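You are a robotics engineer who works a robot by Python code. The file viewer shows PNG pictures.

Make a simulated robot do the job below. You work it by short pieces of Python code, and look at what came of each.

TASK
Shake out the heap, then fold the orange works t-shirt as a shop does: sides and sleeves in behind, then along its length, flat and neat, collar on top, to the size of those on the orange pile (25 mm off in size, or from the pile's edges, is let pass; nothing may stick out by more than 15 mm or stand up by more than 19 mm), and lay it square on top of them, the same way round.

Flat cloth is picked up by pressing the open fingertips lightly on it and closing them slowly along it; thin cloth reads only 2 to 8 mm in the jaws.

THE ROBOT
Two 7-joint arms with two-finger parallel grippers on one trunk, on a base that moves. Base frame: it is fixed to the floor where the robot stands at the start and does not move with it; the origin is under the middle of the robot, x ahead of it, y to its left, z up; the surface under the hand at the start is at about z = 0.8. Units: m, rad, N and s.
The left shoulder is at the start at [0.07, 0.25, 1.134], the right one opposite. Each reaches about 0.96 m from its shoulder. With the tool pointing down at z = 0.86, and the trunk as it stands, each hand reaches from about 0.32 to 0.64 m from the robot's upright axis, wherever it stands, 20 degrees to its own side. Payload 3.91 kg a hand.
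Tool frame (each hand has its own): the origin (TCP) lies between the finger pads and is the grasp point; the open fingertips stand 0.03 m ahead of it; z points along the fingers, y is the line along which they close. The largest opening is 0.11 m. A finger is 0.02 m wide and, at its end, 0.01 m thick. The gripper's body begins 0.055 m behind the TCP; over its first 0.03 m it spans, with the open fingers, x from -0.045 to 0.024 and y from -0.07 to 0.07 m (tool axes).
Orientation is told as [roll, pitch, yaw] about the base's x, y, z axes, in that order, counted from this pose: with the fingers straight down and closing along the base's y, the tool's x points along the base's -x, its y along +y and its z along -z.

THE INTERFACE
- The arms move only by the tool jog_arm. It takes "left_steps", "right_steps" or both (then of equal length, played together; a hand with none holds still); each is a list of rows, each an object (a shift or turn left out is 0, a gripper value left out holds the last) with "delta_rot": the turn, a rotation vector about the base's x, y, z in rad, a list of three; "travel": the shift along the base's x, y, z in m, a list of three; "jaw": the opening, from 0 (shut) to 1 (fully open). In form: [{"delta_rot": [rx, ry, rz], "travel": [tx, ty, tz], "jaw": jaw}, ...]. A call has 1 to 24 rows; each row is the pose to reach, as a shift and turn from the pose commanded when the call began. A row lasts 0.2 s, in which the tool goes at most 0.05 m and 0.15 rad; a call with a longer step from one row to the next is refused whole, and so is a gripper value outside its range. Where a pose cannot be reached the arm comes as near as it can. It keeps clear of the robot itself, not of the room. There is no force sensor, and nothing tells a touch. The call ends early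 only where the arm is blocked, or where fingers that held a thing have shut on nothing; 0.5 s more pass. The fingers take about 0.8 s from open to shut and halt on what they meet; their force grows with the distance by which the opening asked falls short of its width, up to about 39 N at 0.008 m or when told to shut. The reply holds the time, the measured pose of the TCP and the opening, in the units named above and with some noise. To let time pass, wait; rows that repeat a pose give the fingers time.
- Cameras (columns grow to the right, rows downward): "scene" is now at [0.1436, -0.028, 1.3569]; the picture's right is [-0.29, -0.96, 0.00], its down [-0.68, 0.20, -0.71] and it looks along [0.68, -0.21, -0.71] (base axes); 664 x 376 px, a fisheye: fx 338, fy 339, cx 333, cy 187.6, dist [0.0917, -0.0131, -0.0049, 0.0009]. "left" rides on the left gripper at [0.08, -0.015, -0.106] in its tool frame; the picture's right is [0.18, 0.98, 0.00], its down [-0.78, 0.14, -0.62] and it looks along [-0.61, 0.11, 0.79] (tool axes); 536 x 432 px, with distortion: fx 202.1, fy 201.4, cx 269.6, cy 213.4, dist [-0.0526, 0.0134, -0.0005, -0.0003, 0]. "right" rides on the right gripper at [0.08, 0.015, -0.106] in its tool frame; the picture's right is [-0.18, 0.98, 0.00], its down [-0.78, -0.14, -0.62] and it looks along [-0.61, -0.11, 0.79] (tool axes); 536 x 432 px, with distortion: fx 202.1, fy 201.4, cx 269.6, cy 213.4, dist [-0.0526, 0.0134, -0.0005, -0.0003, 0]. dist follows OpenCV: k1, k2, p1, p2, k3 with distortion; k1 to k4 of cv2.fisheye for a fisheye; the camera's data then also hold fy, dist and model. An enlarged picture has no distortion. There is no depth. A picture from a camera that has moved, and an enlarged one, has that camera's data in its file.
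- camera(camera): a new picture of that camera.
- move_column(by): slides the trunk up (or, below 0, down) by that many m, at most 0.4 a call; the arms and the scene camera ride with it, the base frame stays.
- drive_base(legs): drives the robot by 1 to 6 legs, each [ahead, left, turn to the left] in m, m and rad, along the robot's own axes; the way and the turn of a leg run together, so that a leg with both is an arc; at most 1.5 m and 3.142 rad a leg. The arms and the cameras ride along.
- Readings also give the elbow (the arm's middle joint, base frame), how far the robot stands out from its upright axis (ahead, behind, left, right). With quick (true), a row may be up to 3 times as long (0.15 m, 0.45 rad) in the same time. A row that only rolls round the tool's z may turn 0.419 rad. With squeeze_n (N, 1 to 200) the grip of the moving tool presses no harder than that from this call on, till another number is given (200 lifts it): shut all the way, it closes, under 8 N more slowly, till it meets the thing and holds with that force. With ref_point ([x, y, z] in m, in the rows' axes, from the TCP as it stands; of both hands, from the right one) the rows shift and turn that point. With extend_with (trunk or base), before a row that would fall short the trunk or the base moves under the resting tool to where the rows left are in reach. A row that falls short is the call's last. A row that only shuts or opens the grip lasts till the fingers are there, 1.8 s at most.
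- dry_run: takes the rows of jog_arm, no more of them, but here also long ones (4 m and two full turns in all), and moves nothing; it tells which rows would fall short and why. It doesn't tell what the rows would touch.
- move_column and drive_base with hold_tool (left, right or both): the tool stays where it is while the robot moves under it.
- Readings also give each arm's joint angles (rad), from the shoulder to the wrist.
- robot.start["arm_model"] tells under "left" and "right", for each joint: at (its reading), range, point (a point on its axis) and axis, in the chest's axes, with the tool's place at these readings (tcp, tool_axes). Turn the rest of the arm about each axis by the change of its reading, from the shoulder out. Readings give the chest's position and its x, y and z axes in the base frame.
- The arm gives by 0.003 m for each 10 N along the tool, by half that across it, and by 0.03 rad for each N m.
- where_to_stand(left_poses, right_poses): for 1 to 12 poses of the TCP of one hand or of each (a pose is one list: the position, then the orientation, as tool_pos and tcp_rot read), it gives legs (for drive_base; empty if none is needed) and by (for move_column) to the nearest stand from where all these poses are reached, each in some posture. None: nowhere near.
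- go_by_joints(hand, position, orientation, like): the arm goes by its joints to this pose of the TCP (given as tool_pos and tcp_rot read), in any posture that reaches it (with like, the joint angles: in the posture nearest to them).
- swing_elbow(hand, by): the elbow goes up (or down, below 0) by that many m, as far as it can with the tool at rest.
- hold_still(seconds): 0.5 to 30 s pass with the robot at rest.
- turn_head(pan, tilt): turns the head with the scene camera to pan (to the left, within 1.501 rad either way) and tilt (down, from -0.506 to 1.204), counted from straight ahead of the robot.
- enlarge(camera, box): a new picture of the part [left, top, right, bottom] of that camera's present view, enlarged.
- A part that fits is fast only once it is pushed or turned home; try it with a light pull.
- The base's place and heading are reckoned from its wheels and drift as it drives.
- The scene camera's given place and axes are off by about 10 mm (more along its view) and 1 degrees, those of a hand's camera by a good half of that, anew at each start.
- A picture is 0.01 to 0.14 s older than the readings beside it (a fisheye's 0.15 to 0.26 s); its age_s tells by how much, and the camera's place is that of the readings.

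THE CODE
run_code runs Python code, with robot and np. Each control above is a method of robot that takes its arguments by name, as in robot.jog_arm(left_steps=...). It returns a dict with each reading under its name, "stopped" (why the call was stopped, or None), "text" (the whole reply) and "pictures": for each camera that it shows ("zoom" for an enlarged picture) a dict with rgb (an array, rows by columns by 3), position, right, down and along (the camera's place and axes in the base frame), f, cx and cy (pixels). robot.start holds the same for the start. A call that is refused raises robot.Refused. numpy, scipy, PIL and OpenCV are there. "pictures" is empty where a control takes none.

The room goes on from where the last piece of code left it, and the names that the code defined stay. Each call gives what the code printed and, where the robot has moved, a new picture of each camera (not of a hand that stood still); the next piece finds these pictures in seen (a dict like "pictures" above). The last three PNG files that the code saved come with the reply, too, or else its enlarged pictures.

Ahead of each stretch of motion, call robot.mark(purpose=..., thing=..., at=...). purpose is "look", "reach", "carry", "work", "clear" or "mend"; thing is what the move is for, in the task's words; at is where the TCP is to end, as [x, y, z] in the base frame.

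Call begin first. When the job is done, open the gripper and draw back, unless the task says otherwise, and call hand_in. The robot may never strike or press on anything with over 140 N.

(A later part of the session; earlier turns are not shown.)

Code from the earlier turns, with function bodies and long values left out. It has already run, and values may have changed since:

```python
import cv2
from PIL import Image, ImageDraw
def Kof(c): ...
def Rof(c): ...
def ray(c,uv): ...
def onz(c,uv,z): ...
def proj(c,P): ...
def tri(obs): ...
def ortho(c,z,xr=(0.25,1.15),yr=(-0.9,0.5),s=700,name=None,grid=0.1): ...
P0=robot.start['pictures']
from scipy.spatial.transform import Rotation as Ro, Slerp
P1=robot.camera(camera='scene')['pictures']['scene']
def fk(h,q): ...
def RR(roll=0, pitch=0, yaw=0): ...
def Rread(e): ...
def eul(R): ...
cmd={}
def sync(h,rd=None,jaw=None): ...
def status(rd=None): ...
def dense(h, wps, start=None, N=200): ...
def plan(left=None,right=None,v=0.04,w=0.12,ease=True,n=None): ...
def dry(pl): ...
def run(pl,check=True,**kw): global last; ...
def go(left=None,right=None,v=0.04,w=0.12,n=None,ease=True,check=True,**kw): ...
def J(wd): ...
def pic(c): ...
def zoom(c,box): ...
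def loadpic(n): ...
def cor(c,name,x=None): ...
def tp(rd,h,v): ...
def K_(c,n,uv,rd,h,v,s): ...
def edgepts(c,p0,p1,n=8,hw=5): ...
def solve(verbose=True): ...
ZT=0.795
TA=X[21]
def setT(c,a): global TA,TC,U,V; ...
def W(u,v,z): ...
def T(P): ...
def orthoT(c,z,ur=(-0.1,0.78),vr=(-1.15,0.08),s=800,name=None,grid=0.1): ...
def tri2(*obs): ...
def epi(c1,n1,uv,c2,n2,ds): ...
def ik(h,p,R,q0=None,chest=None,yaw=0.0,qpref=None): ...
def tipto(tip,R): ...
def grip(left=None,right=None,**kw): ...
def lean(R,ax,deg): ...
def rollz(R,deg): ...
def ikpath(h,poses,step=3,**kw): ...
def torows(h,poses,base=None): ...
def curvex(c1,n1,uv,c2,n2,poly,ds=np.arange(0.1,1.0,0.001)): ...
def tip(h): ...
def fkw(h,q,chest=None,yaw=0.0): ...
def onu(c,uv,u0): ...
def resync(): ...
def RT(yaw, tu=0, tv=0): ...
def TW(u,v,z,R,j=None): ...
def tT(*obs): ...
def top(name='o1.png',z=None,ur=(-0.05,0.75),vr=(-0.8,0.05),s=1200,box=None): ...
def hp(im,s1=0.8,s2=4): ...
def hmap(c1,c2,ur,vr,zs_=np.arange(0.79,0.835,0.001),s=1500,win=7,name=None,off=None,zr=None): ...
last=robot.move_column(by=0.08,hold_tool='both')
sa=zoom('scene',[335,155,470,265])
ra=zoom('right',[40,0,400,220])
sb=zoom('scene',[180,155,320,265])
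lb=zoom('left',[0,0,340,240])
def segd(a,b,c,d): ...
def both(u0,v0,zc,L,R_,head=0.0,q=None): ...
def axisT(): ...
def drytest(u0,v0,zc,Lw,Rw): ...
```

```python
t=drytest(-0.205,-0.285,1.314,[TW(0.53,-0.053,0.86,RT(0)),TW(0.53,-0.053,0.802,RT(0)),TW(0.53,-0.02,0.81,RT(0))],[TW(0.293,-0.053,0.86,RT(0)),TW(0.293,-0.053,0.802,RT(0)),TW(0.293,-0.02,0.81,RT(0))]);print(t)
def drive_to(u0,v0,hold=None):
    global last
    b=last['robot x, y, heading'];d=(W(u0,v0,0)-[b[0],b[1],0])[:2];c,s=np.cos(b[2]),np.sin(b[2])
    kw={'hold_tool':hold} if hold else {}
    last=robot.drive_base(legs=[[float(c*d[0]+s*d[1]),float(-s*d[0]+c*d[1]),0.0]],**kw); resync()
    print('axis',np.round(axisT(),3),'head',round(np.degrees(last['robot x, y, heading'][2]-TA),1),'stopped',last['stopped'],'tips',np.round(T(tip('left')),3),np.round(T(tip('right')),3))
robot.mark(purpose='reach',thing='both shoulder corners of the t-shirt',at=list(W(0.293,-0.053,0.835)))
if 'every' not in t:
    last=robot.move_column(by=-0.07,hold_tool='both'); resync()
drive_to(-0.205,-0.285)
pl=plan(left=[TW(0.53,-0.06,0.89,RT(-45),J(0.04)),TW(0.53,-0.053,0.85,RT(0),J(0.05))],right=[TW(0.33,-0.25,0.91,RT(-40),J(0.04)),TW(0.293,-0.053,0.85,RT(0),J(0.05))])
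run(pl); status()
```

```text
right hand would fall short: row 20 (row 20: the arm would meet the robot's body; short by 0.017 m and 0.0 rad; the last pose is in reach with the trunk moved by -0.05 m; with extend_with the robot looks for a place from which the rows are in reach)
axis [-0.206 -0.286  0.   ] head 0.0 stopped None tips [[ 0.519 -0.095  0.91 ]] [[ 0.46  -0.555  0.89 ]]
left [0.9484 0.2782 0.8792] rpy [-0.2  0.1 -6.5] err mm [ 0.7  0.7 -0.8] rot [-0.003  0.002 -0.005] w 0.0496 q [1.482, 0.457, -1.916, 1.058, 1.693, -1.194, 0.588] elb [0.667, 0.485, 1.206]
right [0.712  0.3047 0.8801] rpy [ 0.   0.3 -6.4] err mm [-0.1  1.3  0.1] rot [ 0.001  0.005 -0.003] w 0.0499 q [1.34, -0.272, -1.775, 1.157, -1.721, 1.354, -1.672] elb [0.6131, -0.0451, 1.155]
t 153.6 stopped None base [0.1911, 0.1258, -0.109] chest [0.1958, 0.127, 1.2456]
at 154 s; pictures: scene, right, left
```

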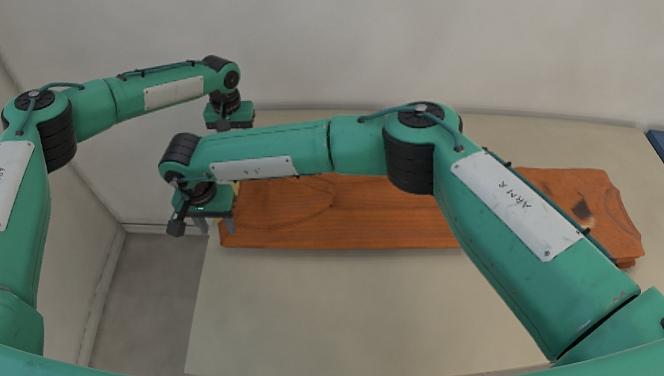

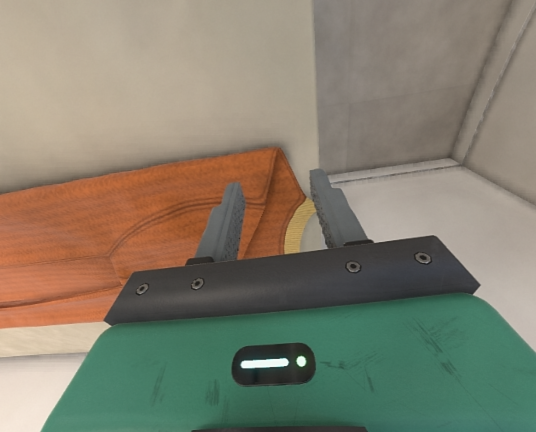

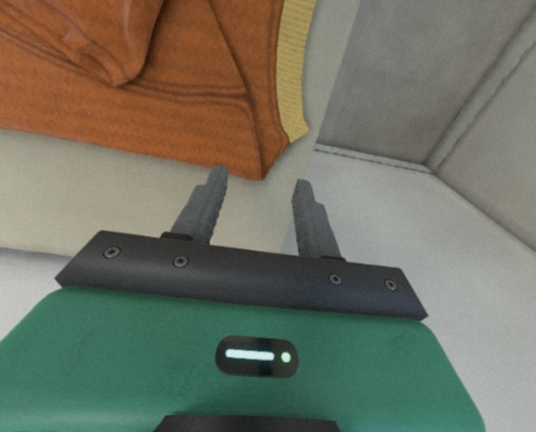

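```python
la=zoom('left',[160,60,360,240]); ra=zoom('right',[180,100,380,260])
def ortho_marks(c,z,ur,vr,s,marks=()):
    im=orthoT(c,z,ur,vr,s,grid=0.02)
    for (u,v,du,dv) in marks:
        cv2.rectangle(im,(int((vr[1]-v-dv)*s),int((ur[1]-u-du)*s)),(int((vr[1]-v+dv)*s),int((ur[1]-u+du)*s)),(0,255,0),1)
    return im
a=ortho_marks(cor(la,'left'),0.805,(0.44,0.60),(-0.13,0.02),3600,[(0.53,-0.023,.01,.005),(0.53,-0.083,.01,.005)])
b=ortho_marks(cor(ra,'right'),0.805,(0.23,0.39),(-0.13,0.02),3600,[(0.293,-0.023,.01,.005),(0.293,-0.083,.01,.005)])
Image.fromarray(np.hstack([a,b[:a.shape[0]]])).save('t1.png')
Image.fromarray(np.hstack([la['rgb'],ra['rgb']])).save('t2.png')
```

```text
at 154 s; pictures: t1.png, t2.png
```

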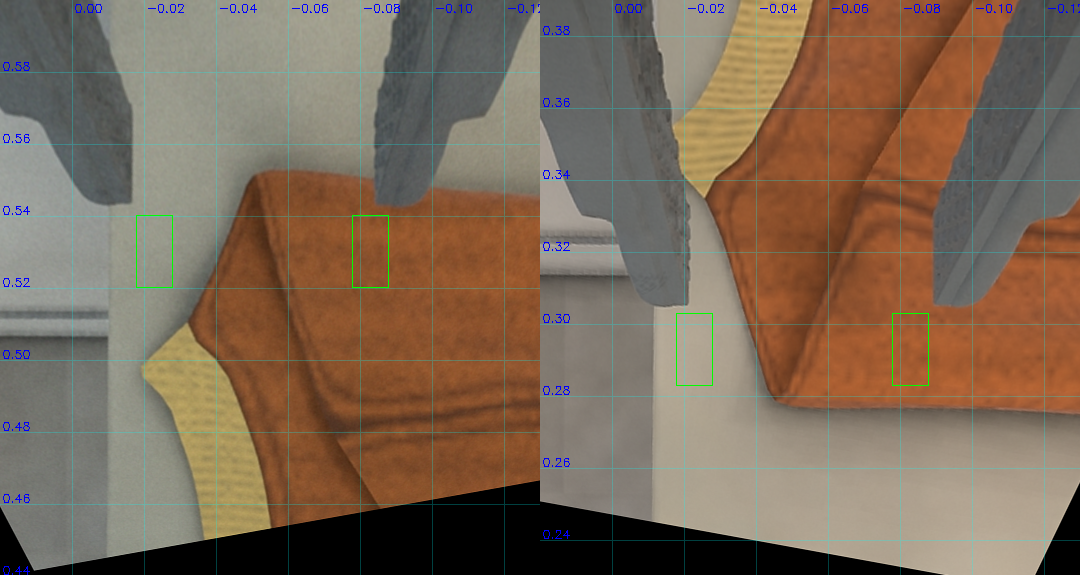

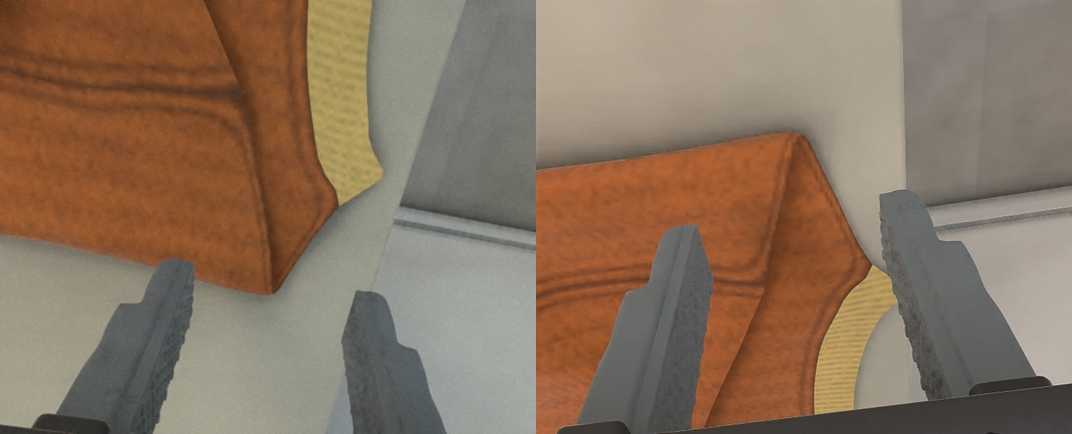

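```python
Rg=RT(0,0,-4)
go(left=[TW(0.531,-0.057,0.82,Rg,J(0.052)),TW(0.531,-0.057,0.8005,Rg,J(0.052))],right=[TW(0.295,-0.054,0.82,Rg,J(0.052)),TW(0.295,-0.054,0.8015,Rg,J(0.052))],v=0.015)
status()
la=zoom('left',[180,110,350,240]); ra=zoom('right',[190,110,360,240])
Image.fromarray(np.hstack([la['rgb'],ra['rgb']])).save('t2.png')
```

```text
left [0.9489 0.2766 0.8302] rpy [-4.1 -0.1 -6.3] err mm [ 0.4  1.1 -0.2] rot [-0.002 -0.002 -0.001] w 0.0525 q [1.398, 0.438, -1.904, 0.976, 1.733, -1.105, 0.517] elb [0.665, 0.4781, 1.174]
right [0.7143 0.3057 0.8329] rpy [-4.1  0.1 -6.3] err mm [0.1 1.5 1.5] rot [-0.001  0.002 -0.001] w 0.0528 q [1.278, -0.34, -1.84, 1.016, -1.738, 1.356, -1.723] elb [0.6, -0.018, 1.1321]
t 155.4 stopped None base [0.1911, 0.1258, -0.109] chest [0.1951, 0.1274, 1.244]
at 155 s; pictures: scene, right, left, t2.png
```

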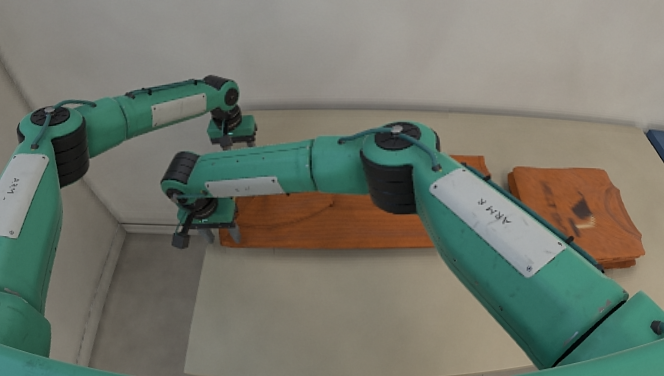

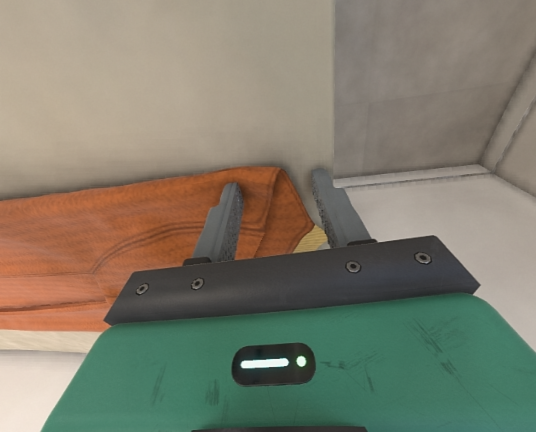

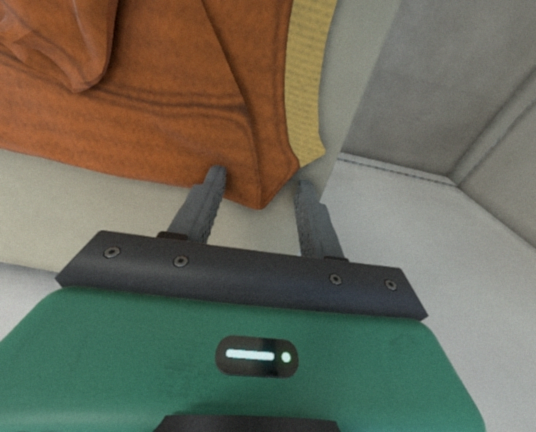

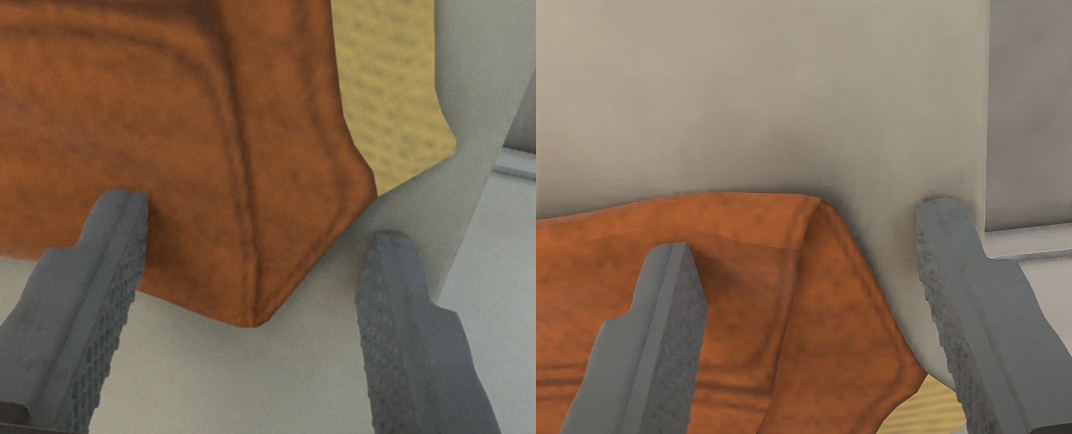

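```python
robot.mark(purpose='work',thing='pinch both shoulder corners',at=list(W(0.295,-0.077,0.833)))
def pinch_rows(h,w0,ws,sgn=-1,k=1.0,dz=0.0):
    p,R,_=cmd[h]; return [(p+R[:,1]*sgn*k*(w0-max(w,0.005))/2+[0,0,dz],R,J(w)) for w in ws]
ws=[0.045,0.038,0.031,0.024,0.017]
run({'left':pinch_rows('left',0.052,ws,dz=-0.0005),'right':pinch_rows('right',0.052,ws)},check=False); status()
la=zoom('left',[180,110,350,240]); ra=zoom('right',[190,110,360,240])
Image.fromarray(np.hstack([la['rgb'],ra['rgb']])).save('t2.png')
```

```text
left [0.9472 0.2596 0.8312] rpy [-4.1 -0.1 -6.3] err mm [0.6 1.4 0.1] rot [-0.002 -0.002 -0.001] w 0.016 q [1.396, 0.412, -1.897, 0.972, 1.726, -1.112, 0.539] elb [0.6669, 0.4688, 1.1729]
right [0.7121 0.2893 0.8337] rpy [-4.2  0.1 -6.2] err mm [-0.2  2.4  1.1] rot [-0.004  0.002  0.001] w 0.016 q [1.288, -0.291, -1.843, 1.086, -1.74, 1.353, -1.703] elb [0.6048, -0.037, 1.134]
t 156.8 stopped None base [0.1911, 0.1258, -0.109] chest [0.1949, 0.1274, 1.2439]
at 157 s; pictures: scene, right, left, t2.png
```

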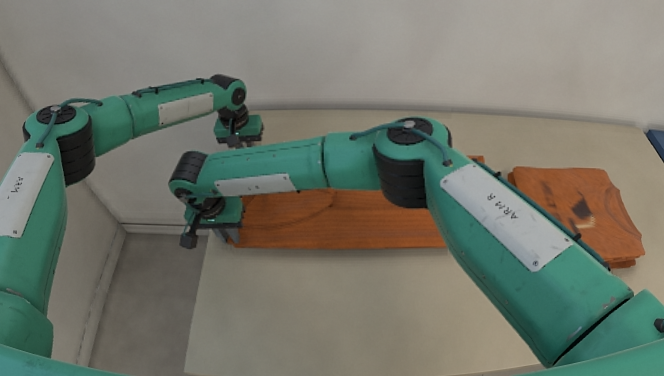

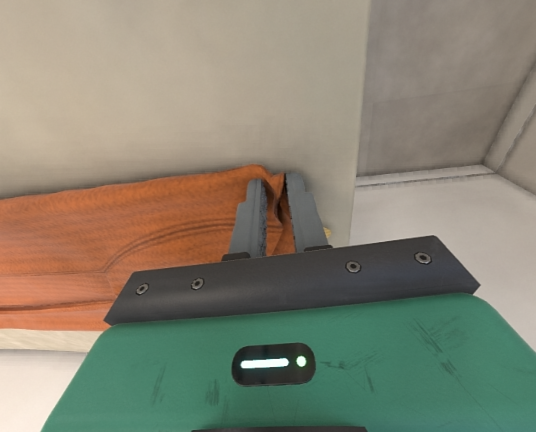

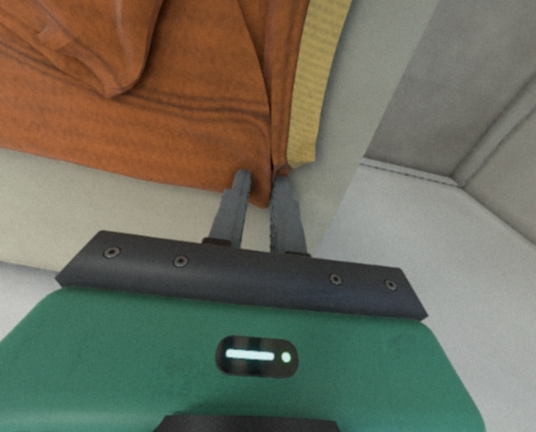

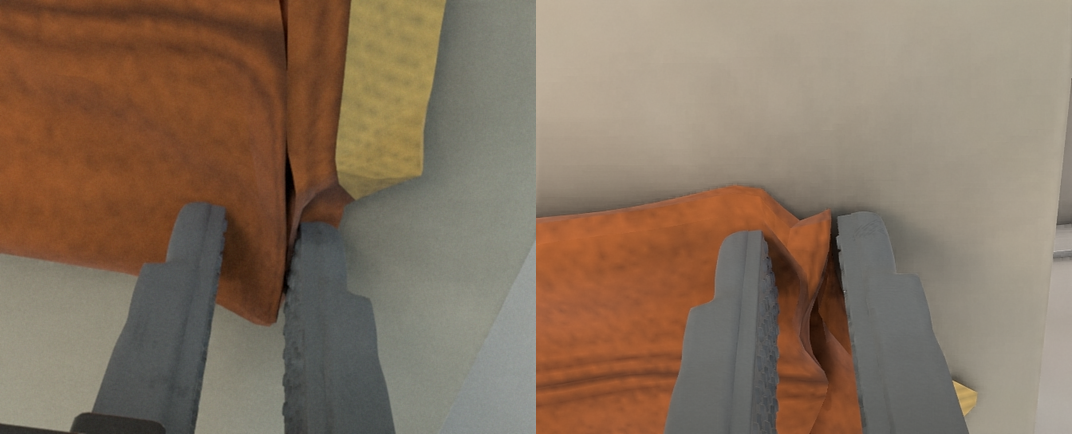

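```python
run({'left':pinch_rows('left',0.017,[0.009,0.0]),'right':pinch_rows('right',0.017,[0.009,0.0])},check=False)
grip(left=0.0,right=0.0)
robot.mark(purpose='work',thing='fold the t-shirt along its length',at=list(W(0.295,-0.05,0.86)))
print(T(tip('left')),T(tip('right')))
pl=plan(left=[TW(0.531,-0.052,0.83,RT(0,0,-4))],right=[TW(0.295,-0.05,0.83,RT(0,0,-4))],v=0.012)
run(pl); status()
la=zoom('left',[130,40,370,240]); ra=zoom('right',[160,80,400,260])
Image.fromarray(np.hstack([la['rgb'],ra['rgb']])).save('t2.png')
```

```text
widths 0.0058 0.0038 t 157.9
[[ 0.531      -0.08044276  0.80163928]] [[ 0.295      -0.07744276  0.80313928]]
left [0.9493 0.281  0.8587] rpy [-3.9  0.  -6.2] err mm [ 0.3  0.5 -1.2] rot [ 0.002 -0.     0.001] w 0.0048 q [1.433, 0.469, -1.88, 1.026, 1.717, -1.152, 0.538] elb [0.6639, 0.4902, 1.1881]
right [0.7136 0.3087 0.8602] rpy [-3.8  0.2 -6.1] err mm [-1.1  0.5  0.3] rot [0.004 0.003 0.003] w 0.0038 q [1.319, -0.332, -1.813, 1.061, -1.716, 1.384, -1.705] elb [0.605, -0.0219, 1.1469]
t 160.0 stopped None base [0.1911, 0.1258, -0.109] chest [0.1956, 0.1275, 1.2439]
at 160 s; pictures: scene, right, left, t2.png
```

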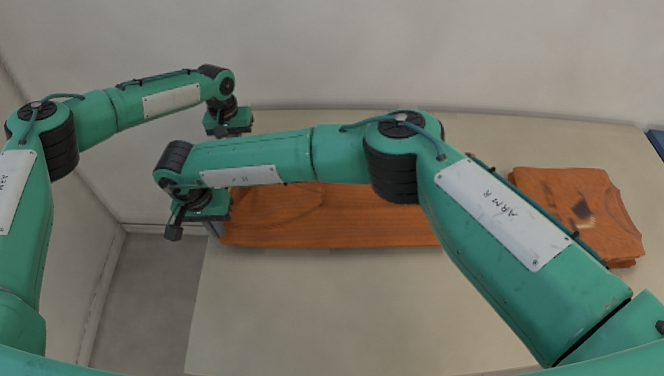

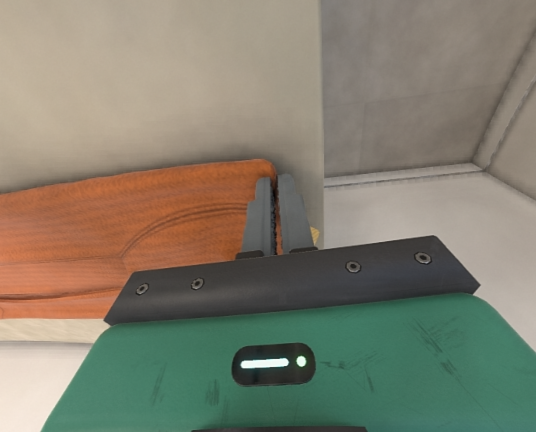

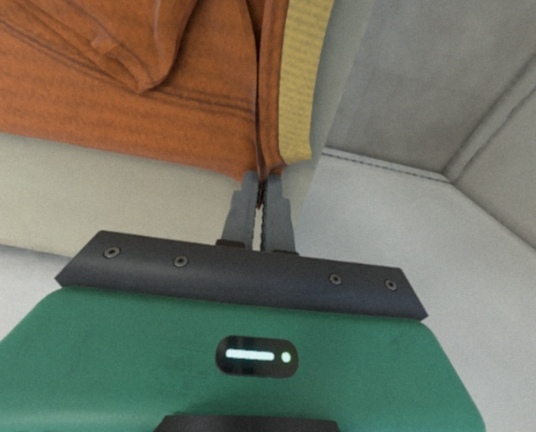

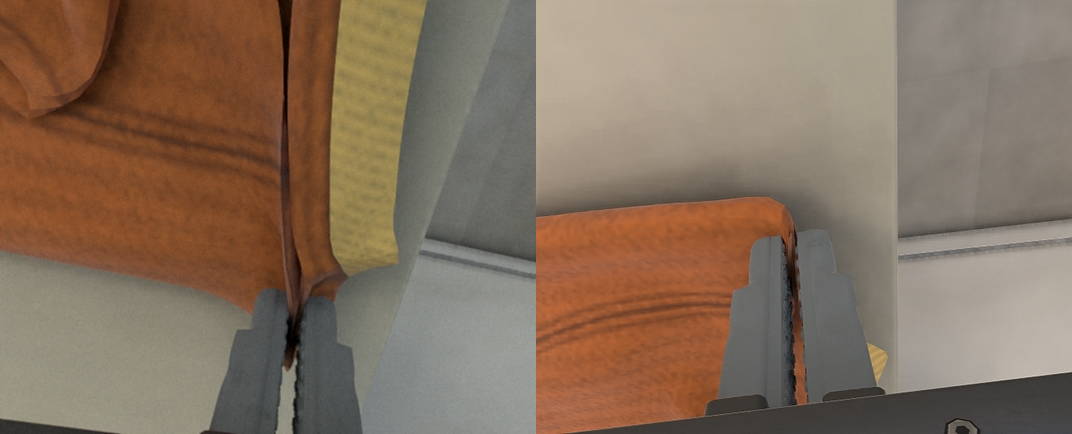

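```python
def two(v,z,tv=0,tu=0,uc=0.413,half=0.119,j=None,dvl=-0.002):
    return TW(uc+half,v+dvl,z,RT(0,tu,tv),j),TW(uc-half,v,z,RT(0,tu,tv),j)
def plan2(ws,**kw): return plan(left=[w[0] for w in ws],right=[w[1] for w in ws],**kw)
robot.mark(purpose='work',thing='fold the t-shirt along its length',at=list(W(0.294,-0.645,0.86)))
run(plan2([two(-0.11,0.935,-2),two(-0.22,1.045,0)],v=0.035)); status()
s1=zoom('scene',[180,60,520,300])
```

```text
left [0.9318 0.1095 1.0739] rpy [-0.2  0.1 -6. ] err mm [ 0.5  0.2 -1.1] rot [-0.004  0.002  0.004] w 0.0048 q [1.738, 0.206, -1.843, 1.035, 1.834, -1.45, 0.796] elb [0.6819, 0.387, 1.3057]
right [0.6941 0.1376 1.075 ] rpy [-0.2  0.  -6.1] err mm [-0.8  0.4  0. ] rot [-0.004  0.     0.003] w 0.0038 q [1.627, 0.182, -1.574, 1.733, -1.52, 1.573, -1.593] elb [0.6202, -0.2261, 1.267]
t 162.4 stopped None base [0.1911, 0.1258, -0.109] chest [0.1957, 0.126, 1.2444]
at 162 s; pictures: scene, right, left, 300_zoom.png
```

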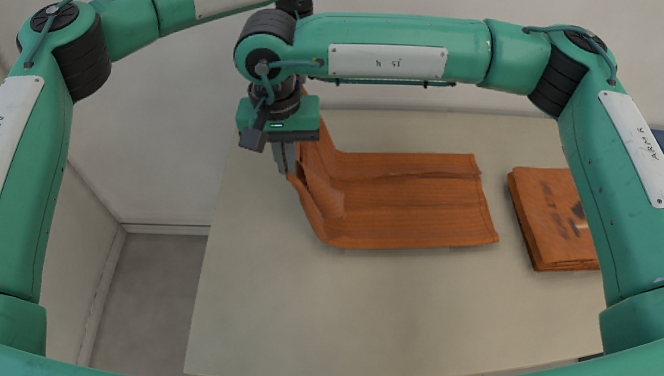

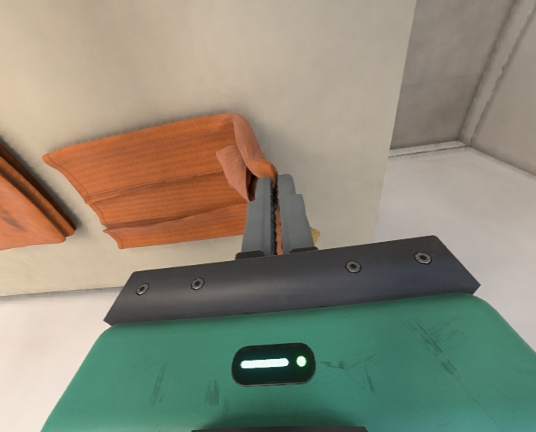

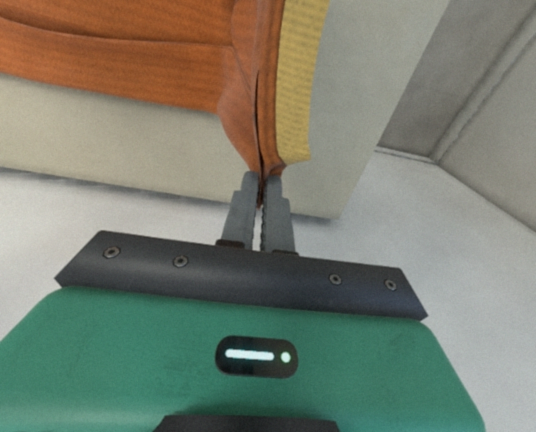

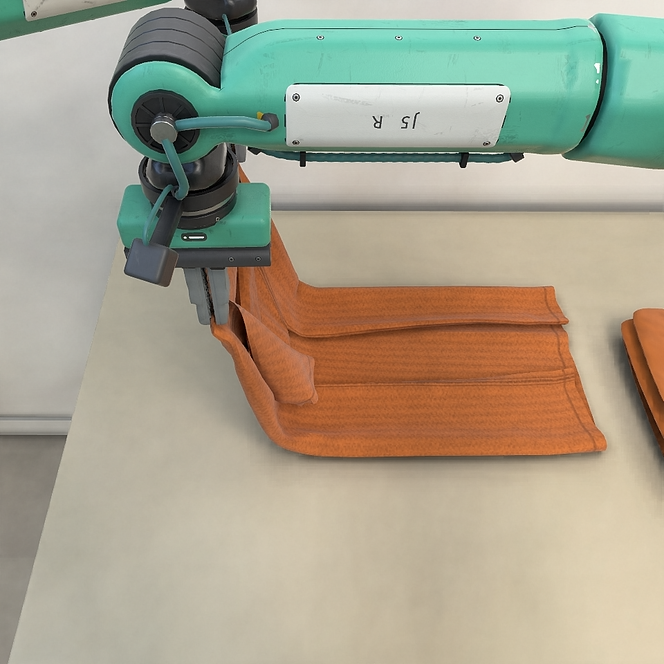

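```python
s2=zoom('scene',[275,135,385,255]); ra=zoom('right',[170,100,320,240]); la=zoom('left',[170,0,330,200])
Image.fromarray(s2['rgb']).save('t1.png');Image.fromarray(np.hstack([la['rgb'],ra['rgb']])).save('t2.png')
orthoT(cor(s1,'scene'),0.803,(0.15,0.66),(-0.8,-0.1),1400,'o1.png',0.05);
```

```text
at 164 s; pictures: t1.png, t2.png, o1.png
```

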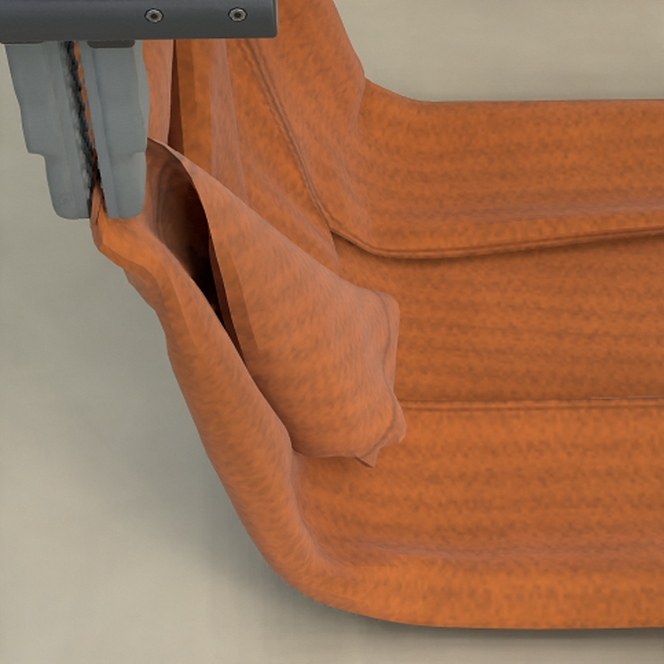

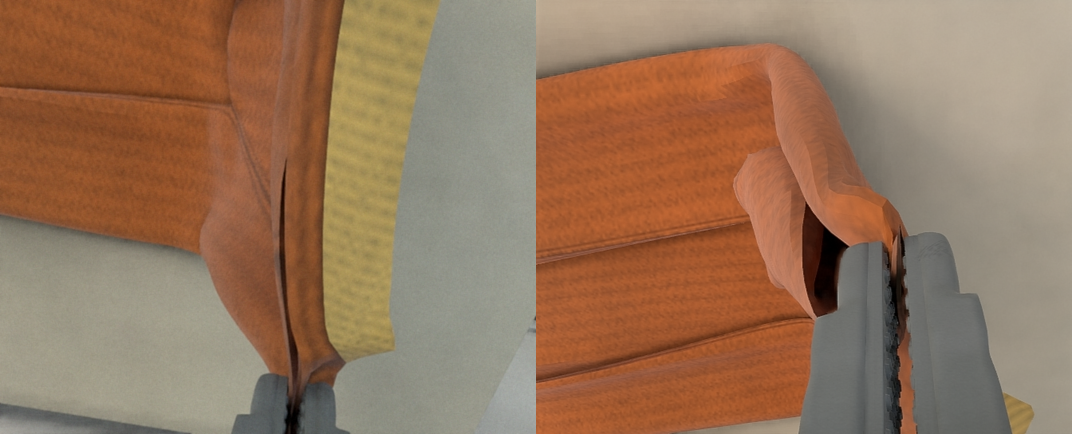

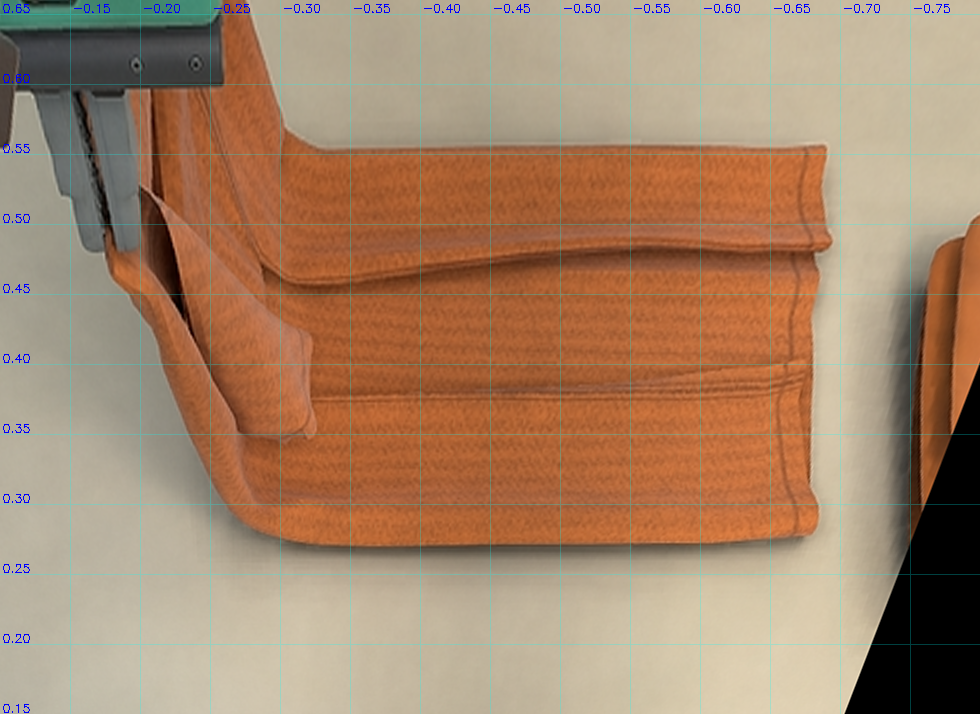

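```python
ra2=zoom('right',[200,130,280,210])
Image.fromarray(ra2['rgb']).resize((1072,868),Image.BICUBIC).save('t1.png')
for uv in [(399,303),(405,432),(371,466),(160,140),(290,450)]:
    print(uv);e=epi(s2,'scene',uv,ra2,'right',np.arange(0.62,0.86,0.03));print(np.c_[np.round(T(e[:,:3]),3),e[:,3:]*2])
```

```text
(399, 303)
[[ 3.08e-01 -3.10e-01  9.66e-01  9.60e+01  4.96e+02]
 [ 3.26e-01 -3.11e-01  9.42e-01  2.02e+02  5.38e+02]
 [ 3.44e-01 -3.13e-01  9.18e-01  2.84e+02  5.72e+02]
 [ 3.62e-01 -3.14e-01  8.94e-01  3.52e+02  6.00e+02]
 [ 3.80e-01 -3.15e-01  8.70e-01  4.10e+02  6.22e+02]
 [ 3.98e-01 -3.16e-01  8.46e-01  4.56e+02  6.42e+02]
 [ 4.16e-01 -3.17e-01  8.22e-01  4.98e+02  6.58e+02]
 [ 4.34e-01 -3.19e-01  7.98e-01  5.32e+02  6.72e+02]]
(405, 432)
[[ 2.72e-01 -3.12e-01  9.41e-01  1.60e+01  9.40e+01]
 [ 2.88e-01 -3.13e-01  9.16e-01  1.28e+02  1.66e+02]
 [ 3.05e-01 -3.15e-01  8.91e-01  2.16e+02  2.22e+02]
 [ 3.22e-01 -3.16e-01  8.66e-01  2.88e+02  2.70e+02]
 [ 3.38e-01 -3.17e-01  8.41e-01  3.48e+02  3.08e+02]
 [ 3.54e-01 -3.18e-01  8.15e-01  3.98e+02  3.40e+02]
 [ 3.70e-01 -3.20e-01  7.90e-01  4.42e+02  3.68e+02]
 [ 3.87e-01 -3.21e-01  7.65e-01  4.78e+02  3.92e+02]]
(371, 466)
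[[ 2.63e-01 -3.01e-01  9.35e-01  1.00e+02 -3.40e+01]
 [ 2.79e-01 -3.01e-01  9.09e-01  2.06e+02  4.80e+01]
 [ 2.95e-01 -3.03e-01  8.84e-01  2.92e+02  1.14e+02]
 [ 3.10e-01 -3.03e-01  8.58e-01  3.60e+02  1.66e+02]
 [ 3.26e-01 -3.03e-01  8.33e-01  4.16e+02  2.10e+02]
 [ 3.43e-01 -3.04e-01  8.08e-01  4.64e+02  2.46e+02]
 [ 3.58e-01 -3.05e-01  7.82e-01  5.04e+02  2.78e+02]
 [ 3.74e-01 -3.06e-01  7.57e-01  5.40e+02  3.04e+02]]
(160, 140)
[[ 3.490e-01 -2.310e-01  1.002e+00  8.940e+02  8.960e+02]
 [ 3.680e-01 -2.280e-01  9.800e-01  9.440e+02  9.120e+02]
 [ 3.880e-01 -2.250e-01  9.580e-01  9.840e+02  9.220e+02]
 [ 4.080e-01 -2.230e-01  9.360e-01  1.016e+03  9.320e+02]
 [ 4.290e-01 -2.200e-01  9.140e-01  1.042e+03  9.400e+02]
 [ 4.490e-01 -2.170e-01  8.910e-01  1.066e+03  9.460e+02]
 [ 4.680e-01 -2.140e-01  8.690e-01  1.084e+03  9.520e+02]
 [ 4.880e-01 -2.120e-01  8.470e-01  1.100e+03  9.560e+02]]
(290, 450)
[[ 2.68e-01 -2.74e-01  9.38e-01  3.54e+02 -2.80e+01]
 [ 2.84e-01 -2.74e-01  9.12e-01  4.42e+02  5.40e+01]
 [ 3.00e-01 -2.73e-01  8.87e-01  5.14e+02  1.20e+02]
 [ 3.16e-01 -2.72e-01  8.62e-01  5.70e+02  1.72e+02]
 [ 3.32e-01 -2.71e-01  8.36e-01  6.18e+02  2.16e+02]
 [ 3.48e-01 -2.71e-01  8.11e-01  6.58e+02  2.52e+02]
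 [ 3.64e-01 -2.70e-01  7.86e-01  6.92e+02  2.84e+02]
 [ 3.80e-01 -2.69e-01  7.60e-01  7.20e+02  3.12e+02]]
at 164 s; pictures: t1.png
```

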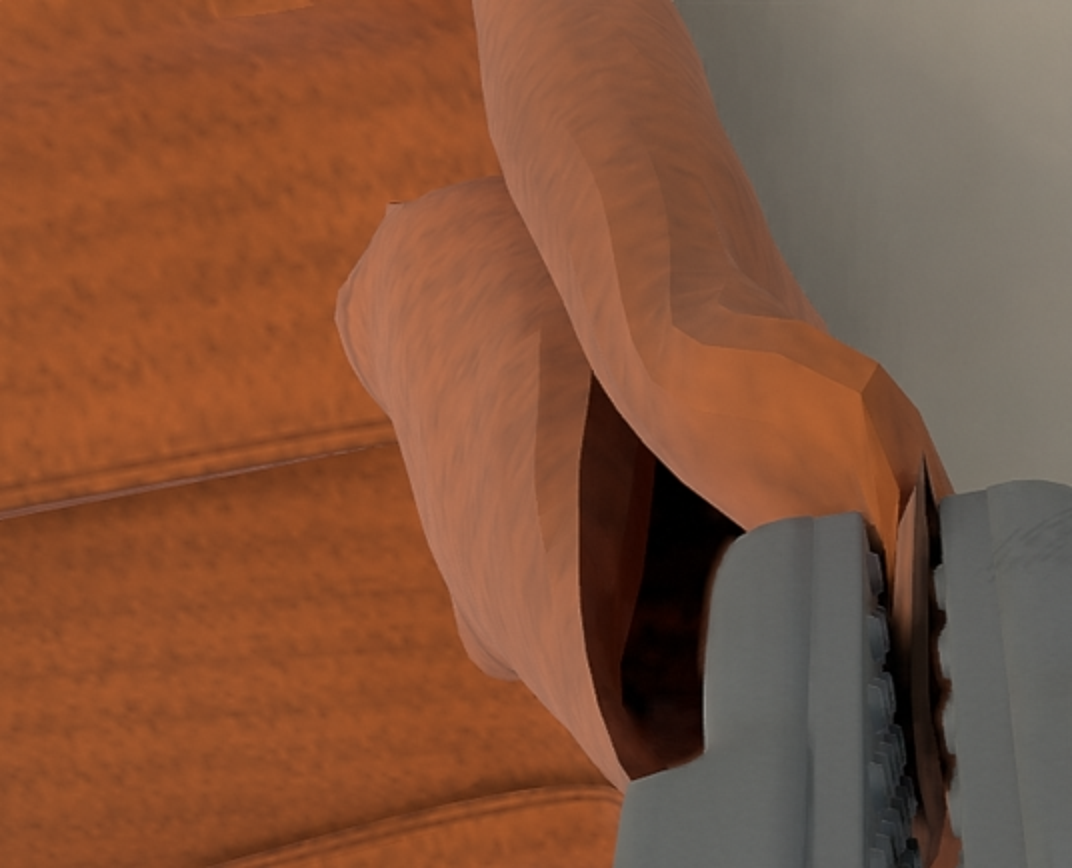

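```python
run(plan2([two(-0.245,1.028,3)],v=0.02))
drive_to(-0.205,-0.286-0.27)
status()
s2=zoom('scene',[190,90,400,280]); ra=zoom('right',[150,40,450,260])
```

```text
axis [-0.205 -0.543  0.   ] head -0.1 stopped None tips [[ 0.533 -0.508  1.027]] [[ 0.295 -0.506  1.028]]
left [ 0.9011 -0.177   1.0571] rpy [ 3.   0.  -6.2] err mm [0. 0. 0.] rot [0. 0. 0.] w 0.0048 q [1.714, 0.124, -1.859, 0.974, 1.805, -1.466, 0.819] elb [0.657, 0.096, 1.2967]
right [ 0.6643 -0.1483  1.0582] rpy [ 3.  -0.1 -6.2] err mm [0. 0. 0.] rot [0. 0. 0.] w 0.0038 q [1.59, 0.276, -1.576, 1.808, -1.557, 1.513, -1.611] elb [0.5819, -0.5201, 1.2519]
t 167.0 stopped None base [0.1633, -0.1294, -0.111] chest [0.1686, -0.1329, 1.2445]
at 167 s; pictures: scene, right, left, 309_zoom.png, 310_zoom.png
```

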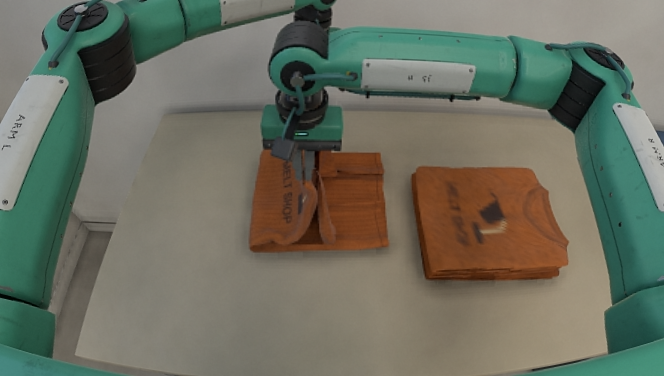

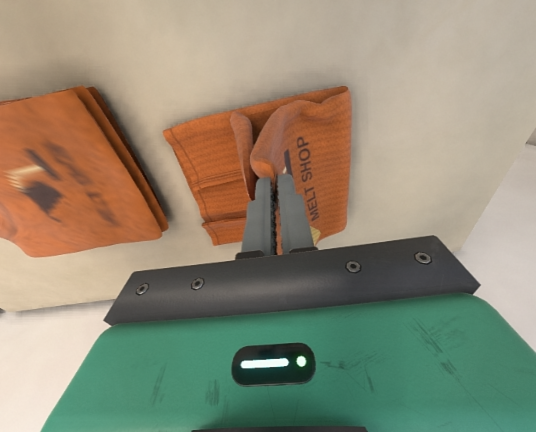

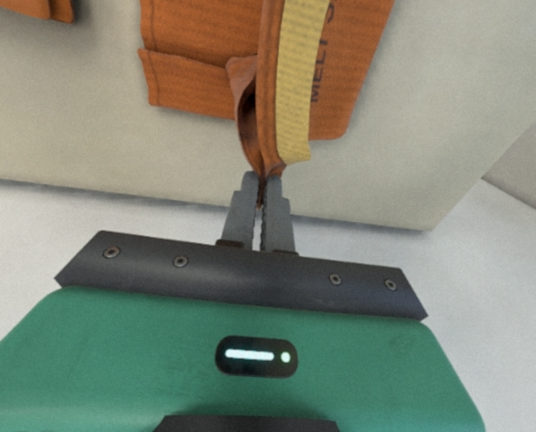

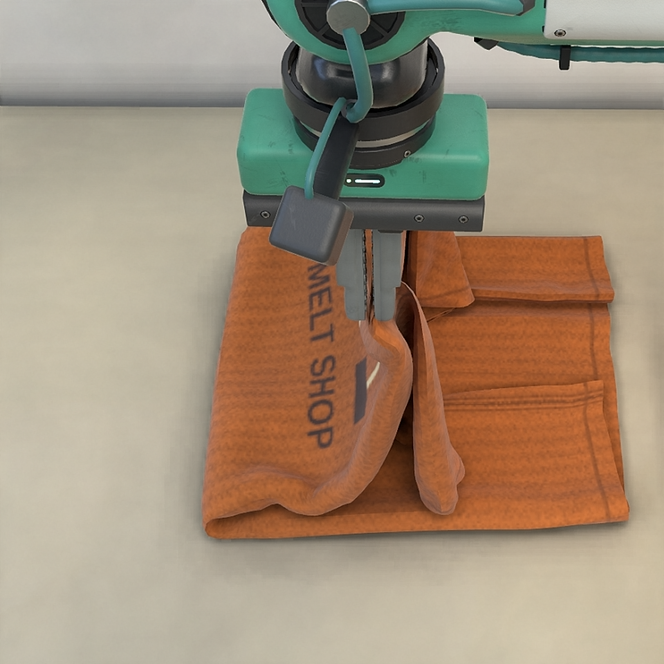

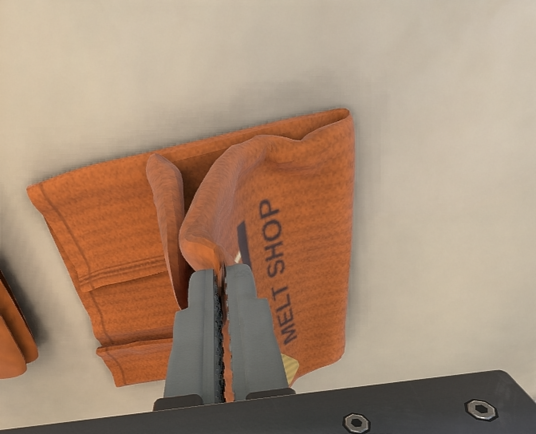

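```python
robot.mark(purpose='mend',thing='lay the collar half back, as the sleeves dropped',at=list(W(0.294,-0.05,0.85)))
drive_to(-0.205,-0.272)
print(np.round(T(tip('right')),3))
ws=[two(-0.17,0.985,0),two(-0.095,0.89,-8),two(-0.05,0.822,-15)]
pl=plan2(ws,v=0.03);t=dry(pl);print(t)
```

```text
axis [-0.204 -0.279  0.   ] head -0.6 stopped None tips [[ 0.536 -0.243  1.027]] [[ 0.297 -0.239  1.028]]
[[ 0.297 -0.239  1.028]]
right hand would fall short: row 11 (row 11: the arm would meet the robot's body; short by 0.014 m and 0.017 rad; the last pose is in reach with the trunk moved by -0.1 m; with extend_with the robot looks for a place from which the rows are in reach)
at 169 s; pictures: scene, right, left
```

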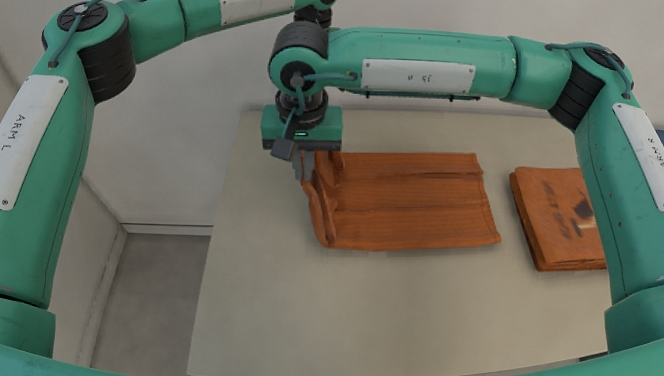

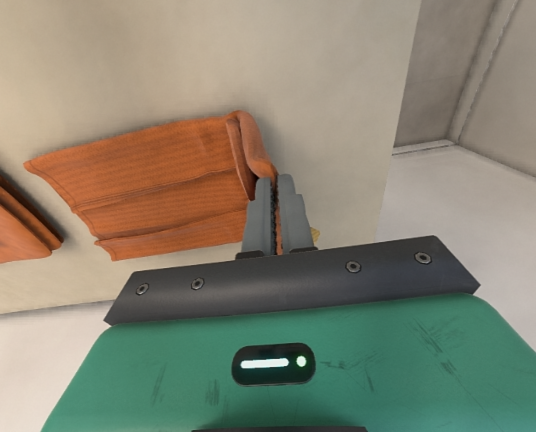

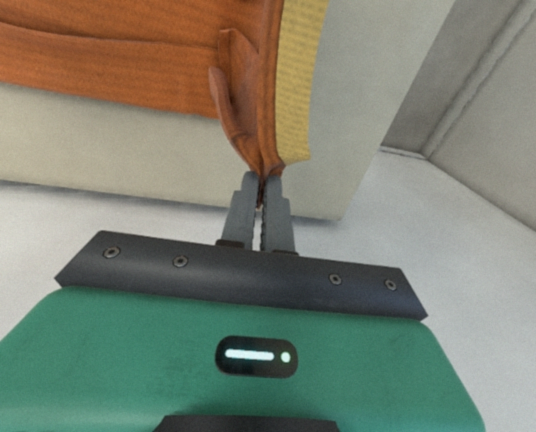

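```python
ws=[two(-0.17,0.985,0),two(-0.09,0.89,-2),two(-0.046,0.812,-4)]
run(plan2(ws,v=0.03)); status()
robot.mark(purpose='clear',thing='shoulders of the t-shirt',at=list(W(0.3,-0.3,0.95)))
run({h:pinch_rows(h,0.04,[0.04],sgn=0) for h in ('left','right')},check=False)
pl=plan(left=[TW(0.532,-0.048,0.86,RT(0),J(0.04)),TW(0.56,-0.06,0.93,RT(0),J(0.04))],right=[TW(0.294,-0.05,0.86,RT(0),J(0.04)),TW(0.20,-0.42,0.93,RT(0),J(0.04))])
run(pl)
zs=top(ur=(0.15,0.66),vr=(-0.74,0.04),s=1400)
```

```text
left [0.95   0.284  0.8416] rpy [-3.9  0.  -6.4] err mm [-0.5 -0.4 -0.3] rot [ 0.002 -0.    -0.003] w 0.0051 q [1.422, 0.466, -1.909, 1.028, 1.728, -1.117, 0.545] elb [0.6702, 0.4941, 1.1829]
right [0.714  0.312  0.8416] rpy [-4.1  0.1 -6.4] err mm [-0.1 -0.3 -0.3] rot [-0.002  0.002 -0.003] w 0.0038 q [1.292, -0.333, -1.829, 1.054, -1.738, 1.37, -1.703] elb [0.6051, -0.0161, 1.1358]
t 172.7 stopped None base [0.193, 0.1329, -0.119] chest [0.1995, 0.1358, 1.2425]
at 177 s; pictures: scene, right, left, o1.png
```

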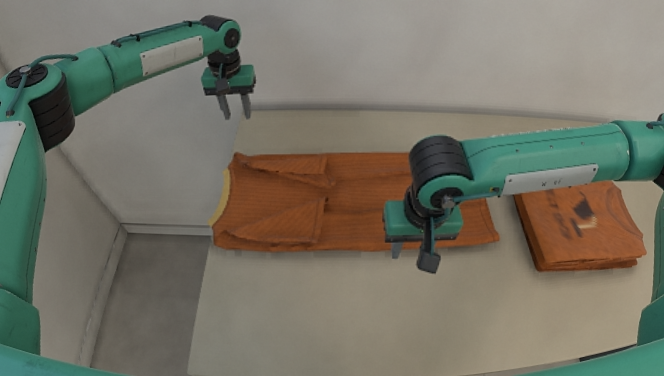

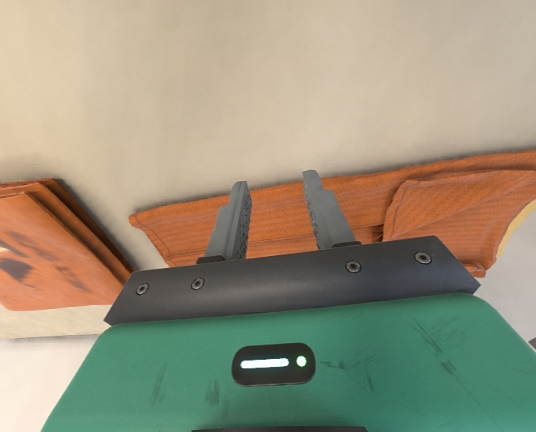

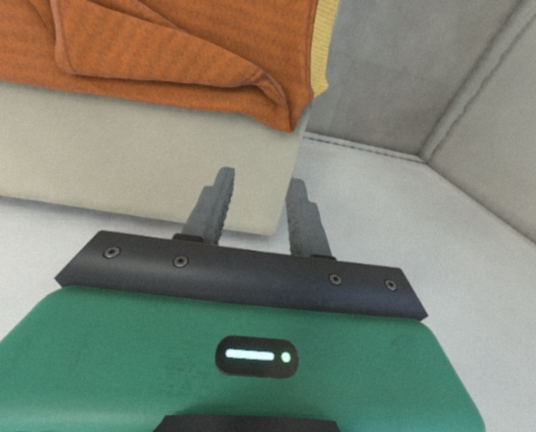

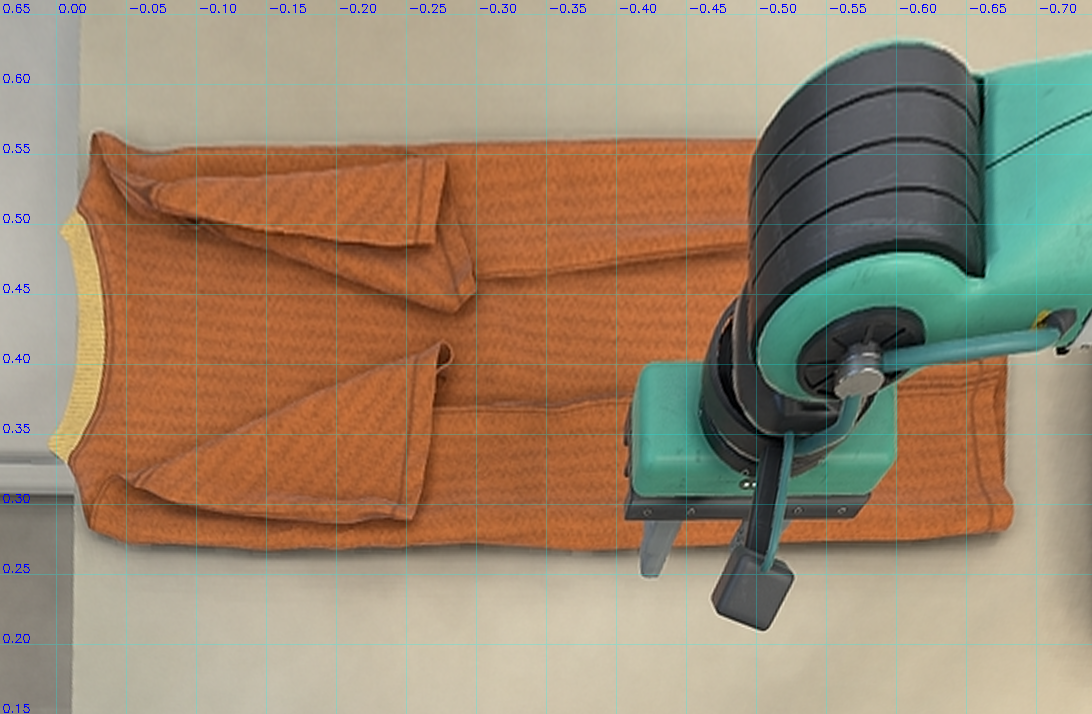

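```python
def refit(c=None,verbose=True):
    c=c or pic('scene'); cc=cor(c,'scene'); out={}
    for nm,pts,ax in (('left',[W(u,-0.008,ZT) for u in np.linspace(0.02,0.25,6)]+[W(u,-0.008,ZT) for u in np.linspace(0.6,0.7,2)],V),('far',[W(0.733,v,ZT) for v in np.linspace(-0.05,-1.2,24)],U)):
        res=[]
        for P in pts:
            s=np.arange(-0.025,0.025,0.0005);q=proj(cc,P+s[:,None]*ax).astype(np.float32)
            if q.min()<3 or q[:,0].max()>660 or q[:,1].max()>372: continue
            g=cv2.remap(cv2.GaussianBlur(c['rgb'].astype(np.float32),(0,0),0.6),q[None,:,0],q[None,:,1],cv2.INTER_CUBIC)[0]
            if (g[:,1]-g[:,0]).max()>15 or (g[:,0]-g[:,1]).max()>25: continue
            y=g[:,0]-g[:,2]; gr=y[:-6]-y[6:];i=gr.argmax()+3
            res.append(T(P+s[i]*ax)[0,:2])
        out[nm]=np.array(res)
    if verbose: print({k:np.round(v,3).tolist() for k,v in out.items()})
    return out
o=refit()
sb=zoom('scene',[195,140,350,265]); lb=zoom('left',[0,0,345,150]); rb=zoom('right',[350,130,535,300])
Z,Q=hmap(cor(sb,'scene'),cor(lb,'left'),(0.40,0.58),(-0.32,0.01),s=2000,win=6,name='t1.png',zs_=np.arange(0.79,0.84,0.001))
Z,Q=hmap(cor(sb,'scene'),cor(rb,'right'),(0.25,0.45),(-0.32,0.01),s=2000,win=6,name='t2.png',zs_=np.arange(0.79,0.84,0.001))
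Image.fromarray(sb['rgb']).resize((1100,1100),Image.BICUBIC).crop((0,100,1100,1000)).save('t3.png')
```

```text
{'left': [[0.02, -0.008], [0.066, -0.014], [0.112, -0.006], [0.158, -0.007], [0.204, -0.006], [0.25, -0.009], [0.6, -0.013], [0.7, -0.013]], 'far': [[0.751, -0.05], [0.749, -0.1], [0.747, -0.15], [0.746, -0.2], [0.744, -0.25], [0.745, -0.3], [0.749, -0.35], [0.745, -0.4], [0.741, -0.45], [0.742, -0.5], [0.738, -0.55], [0.741, -0.6], [0.738, -0.65], [0.74, -0.7], [0.738, -0.75], [0.741, -0.8], [0.735, -0.85], [0.74, -0.9], [0.739, -0.95], [0.737, -1.0], [0.736, -1.05], [0.734, -1.1], [0.739, -1.15]]}
off 0.003 parallax [-0.82 -0.55] meanQ 0.39581242
off 0.004 parallax [0.28 0.85] meanQ 0.5722431
at 177 s; pictures: t1.png, t2.png, t3.png
```

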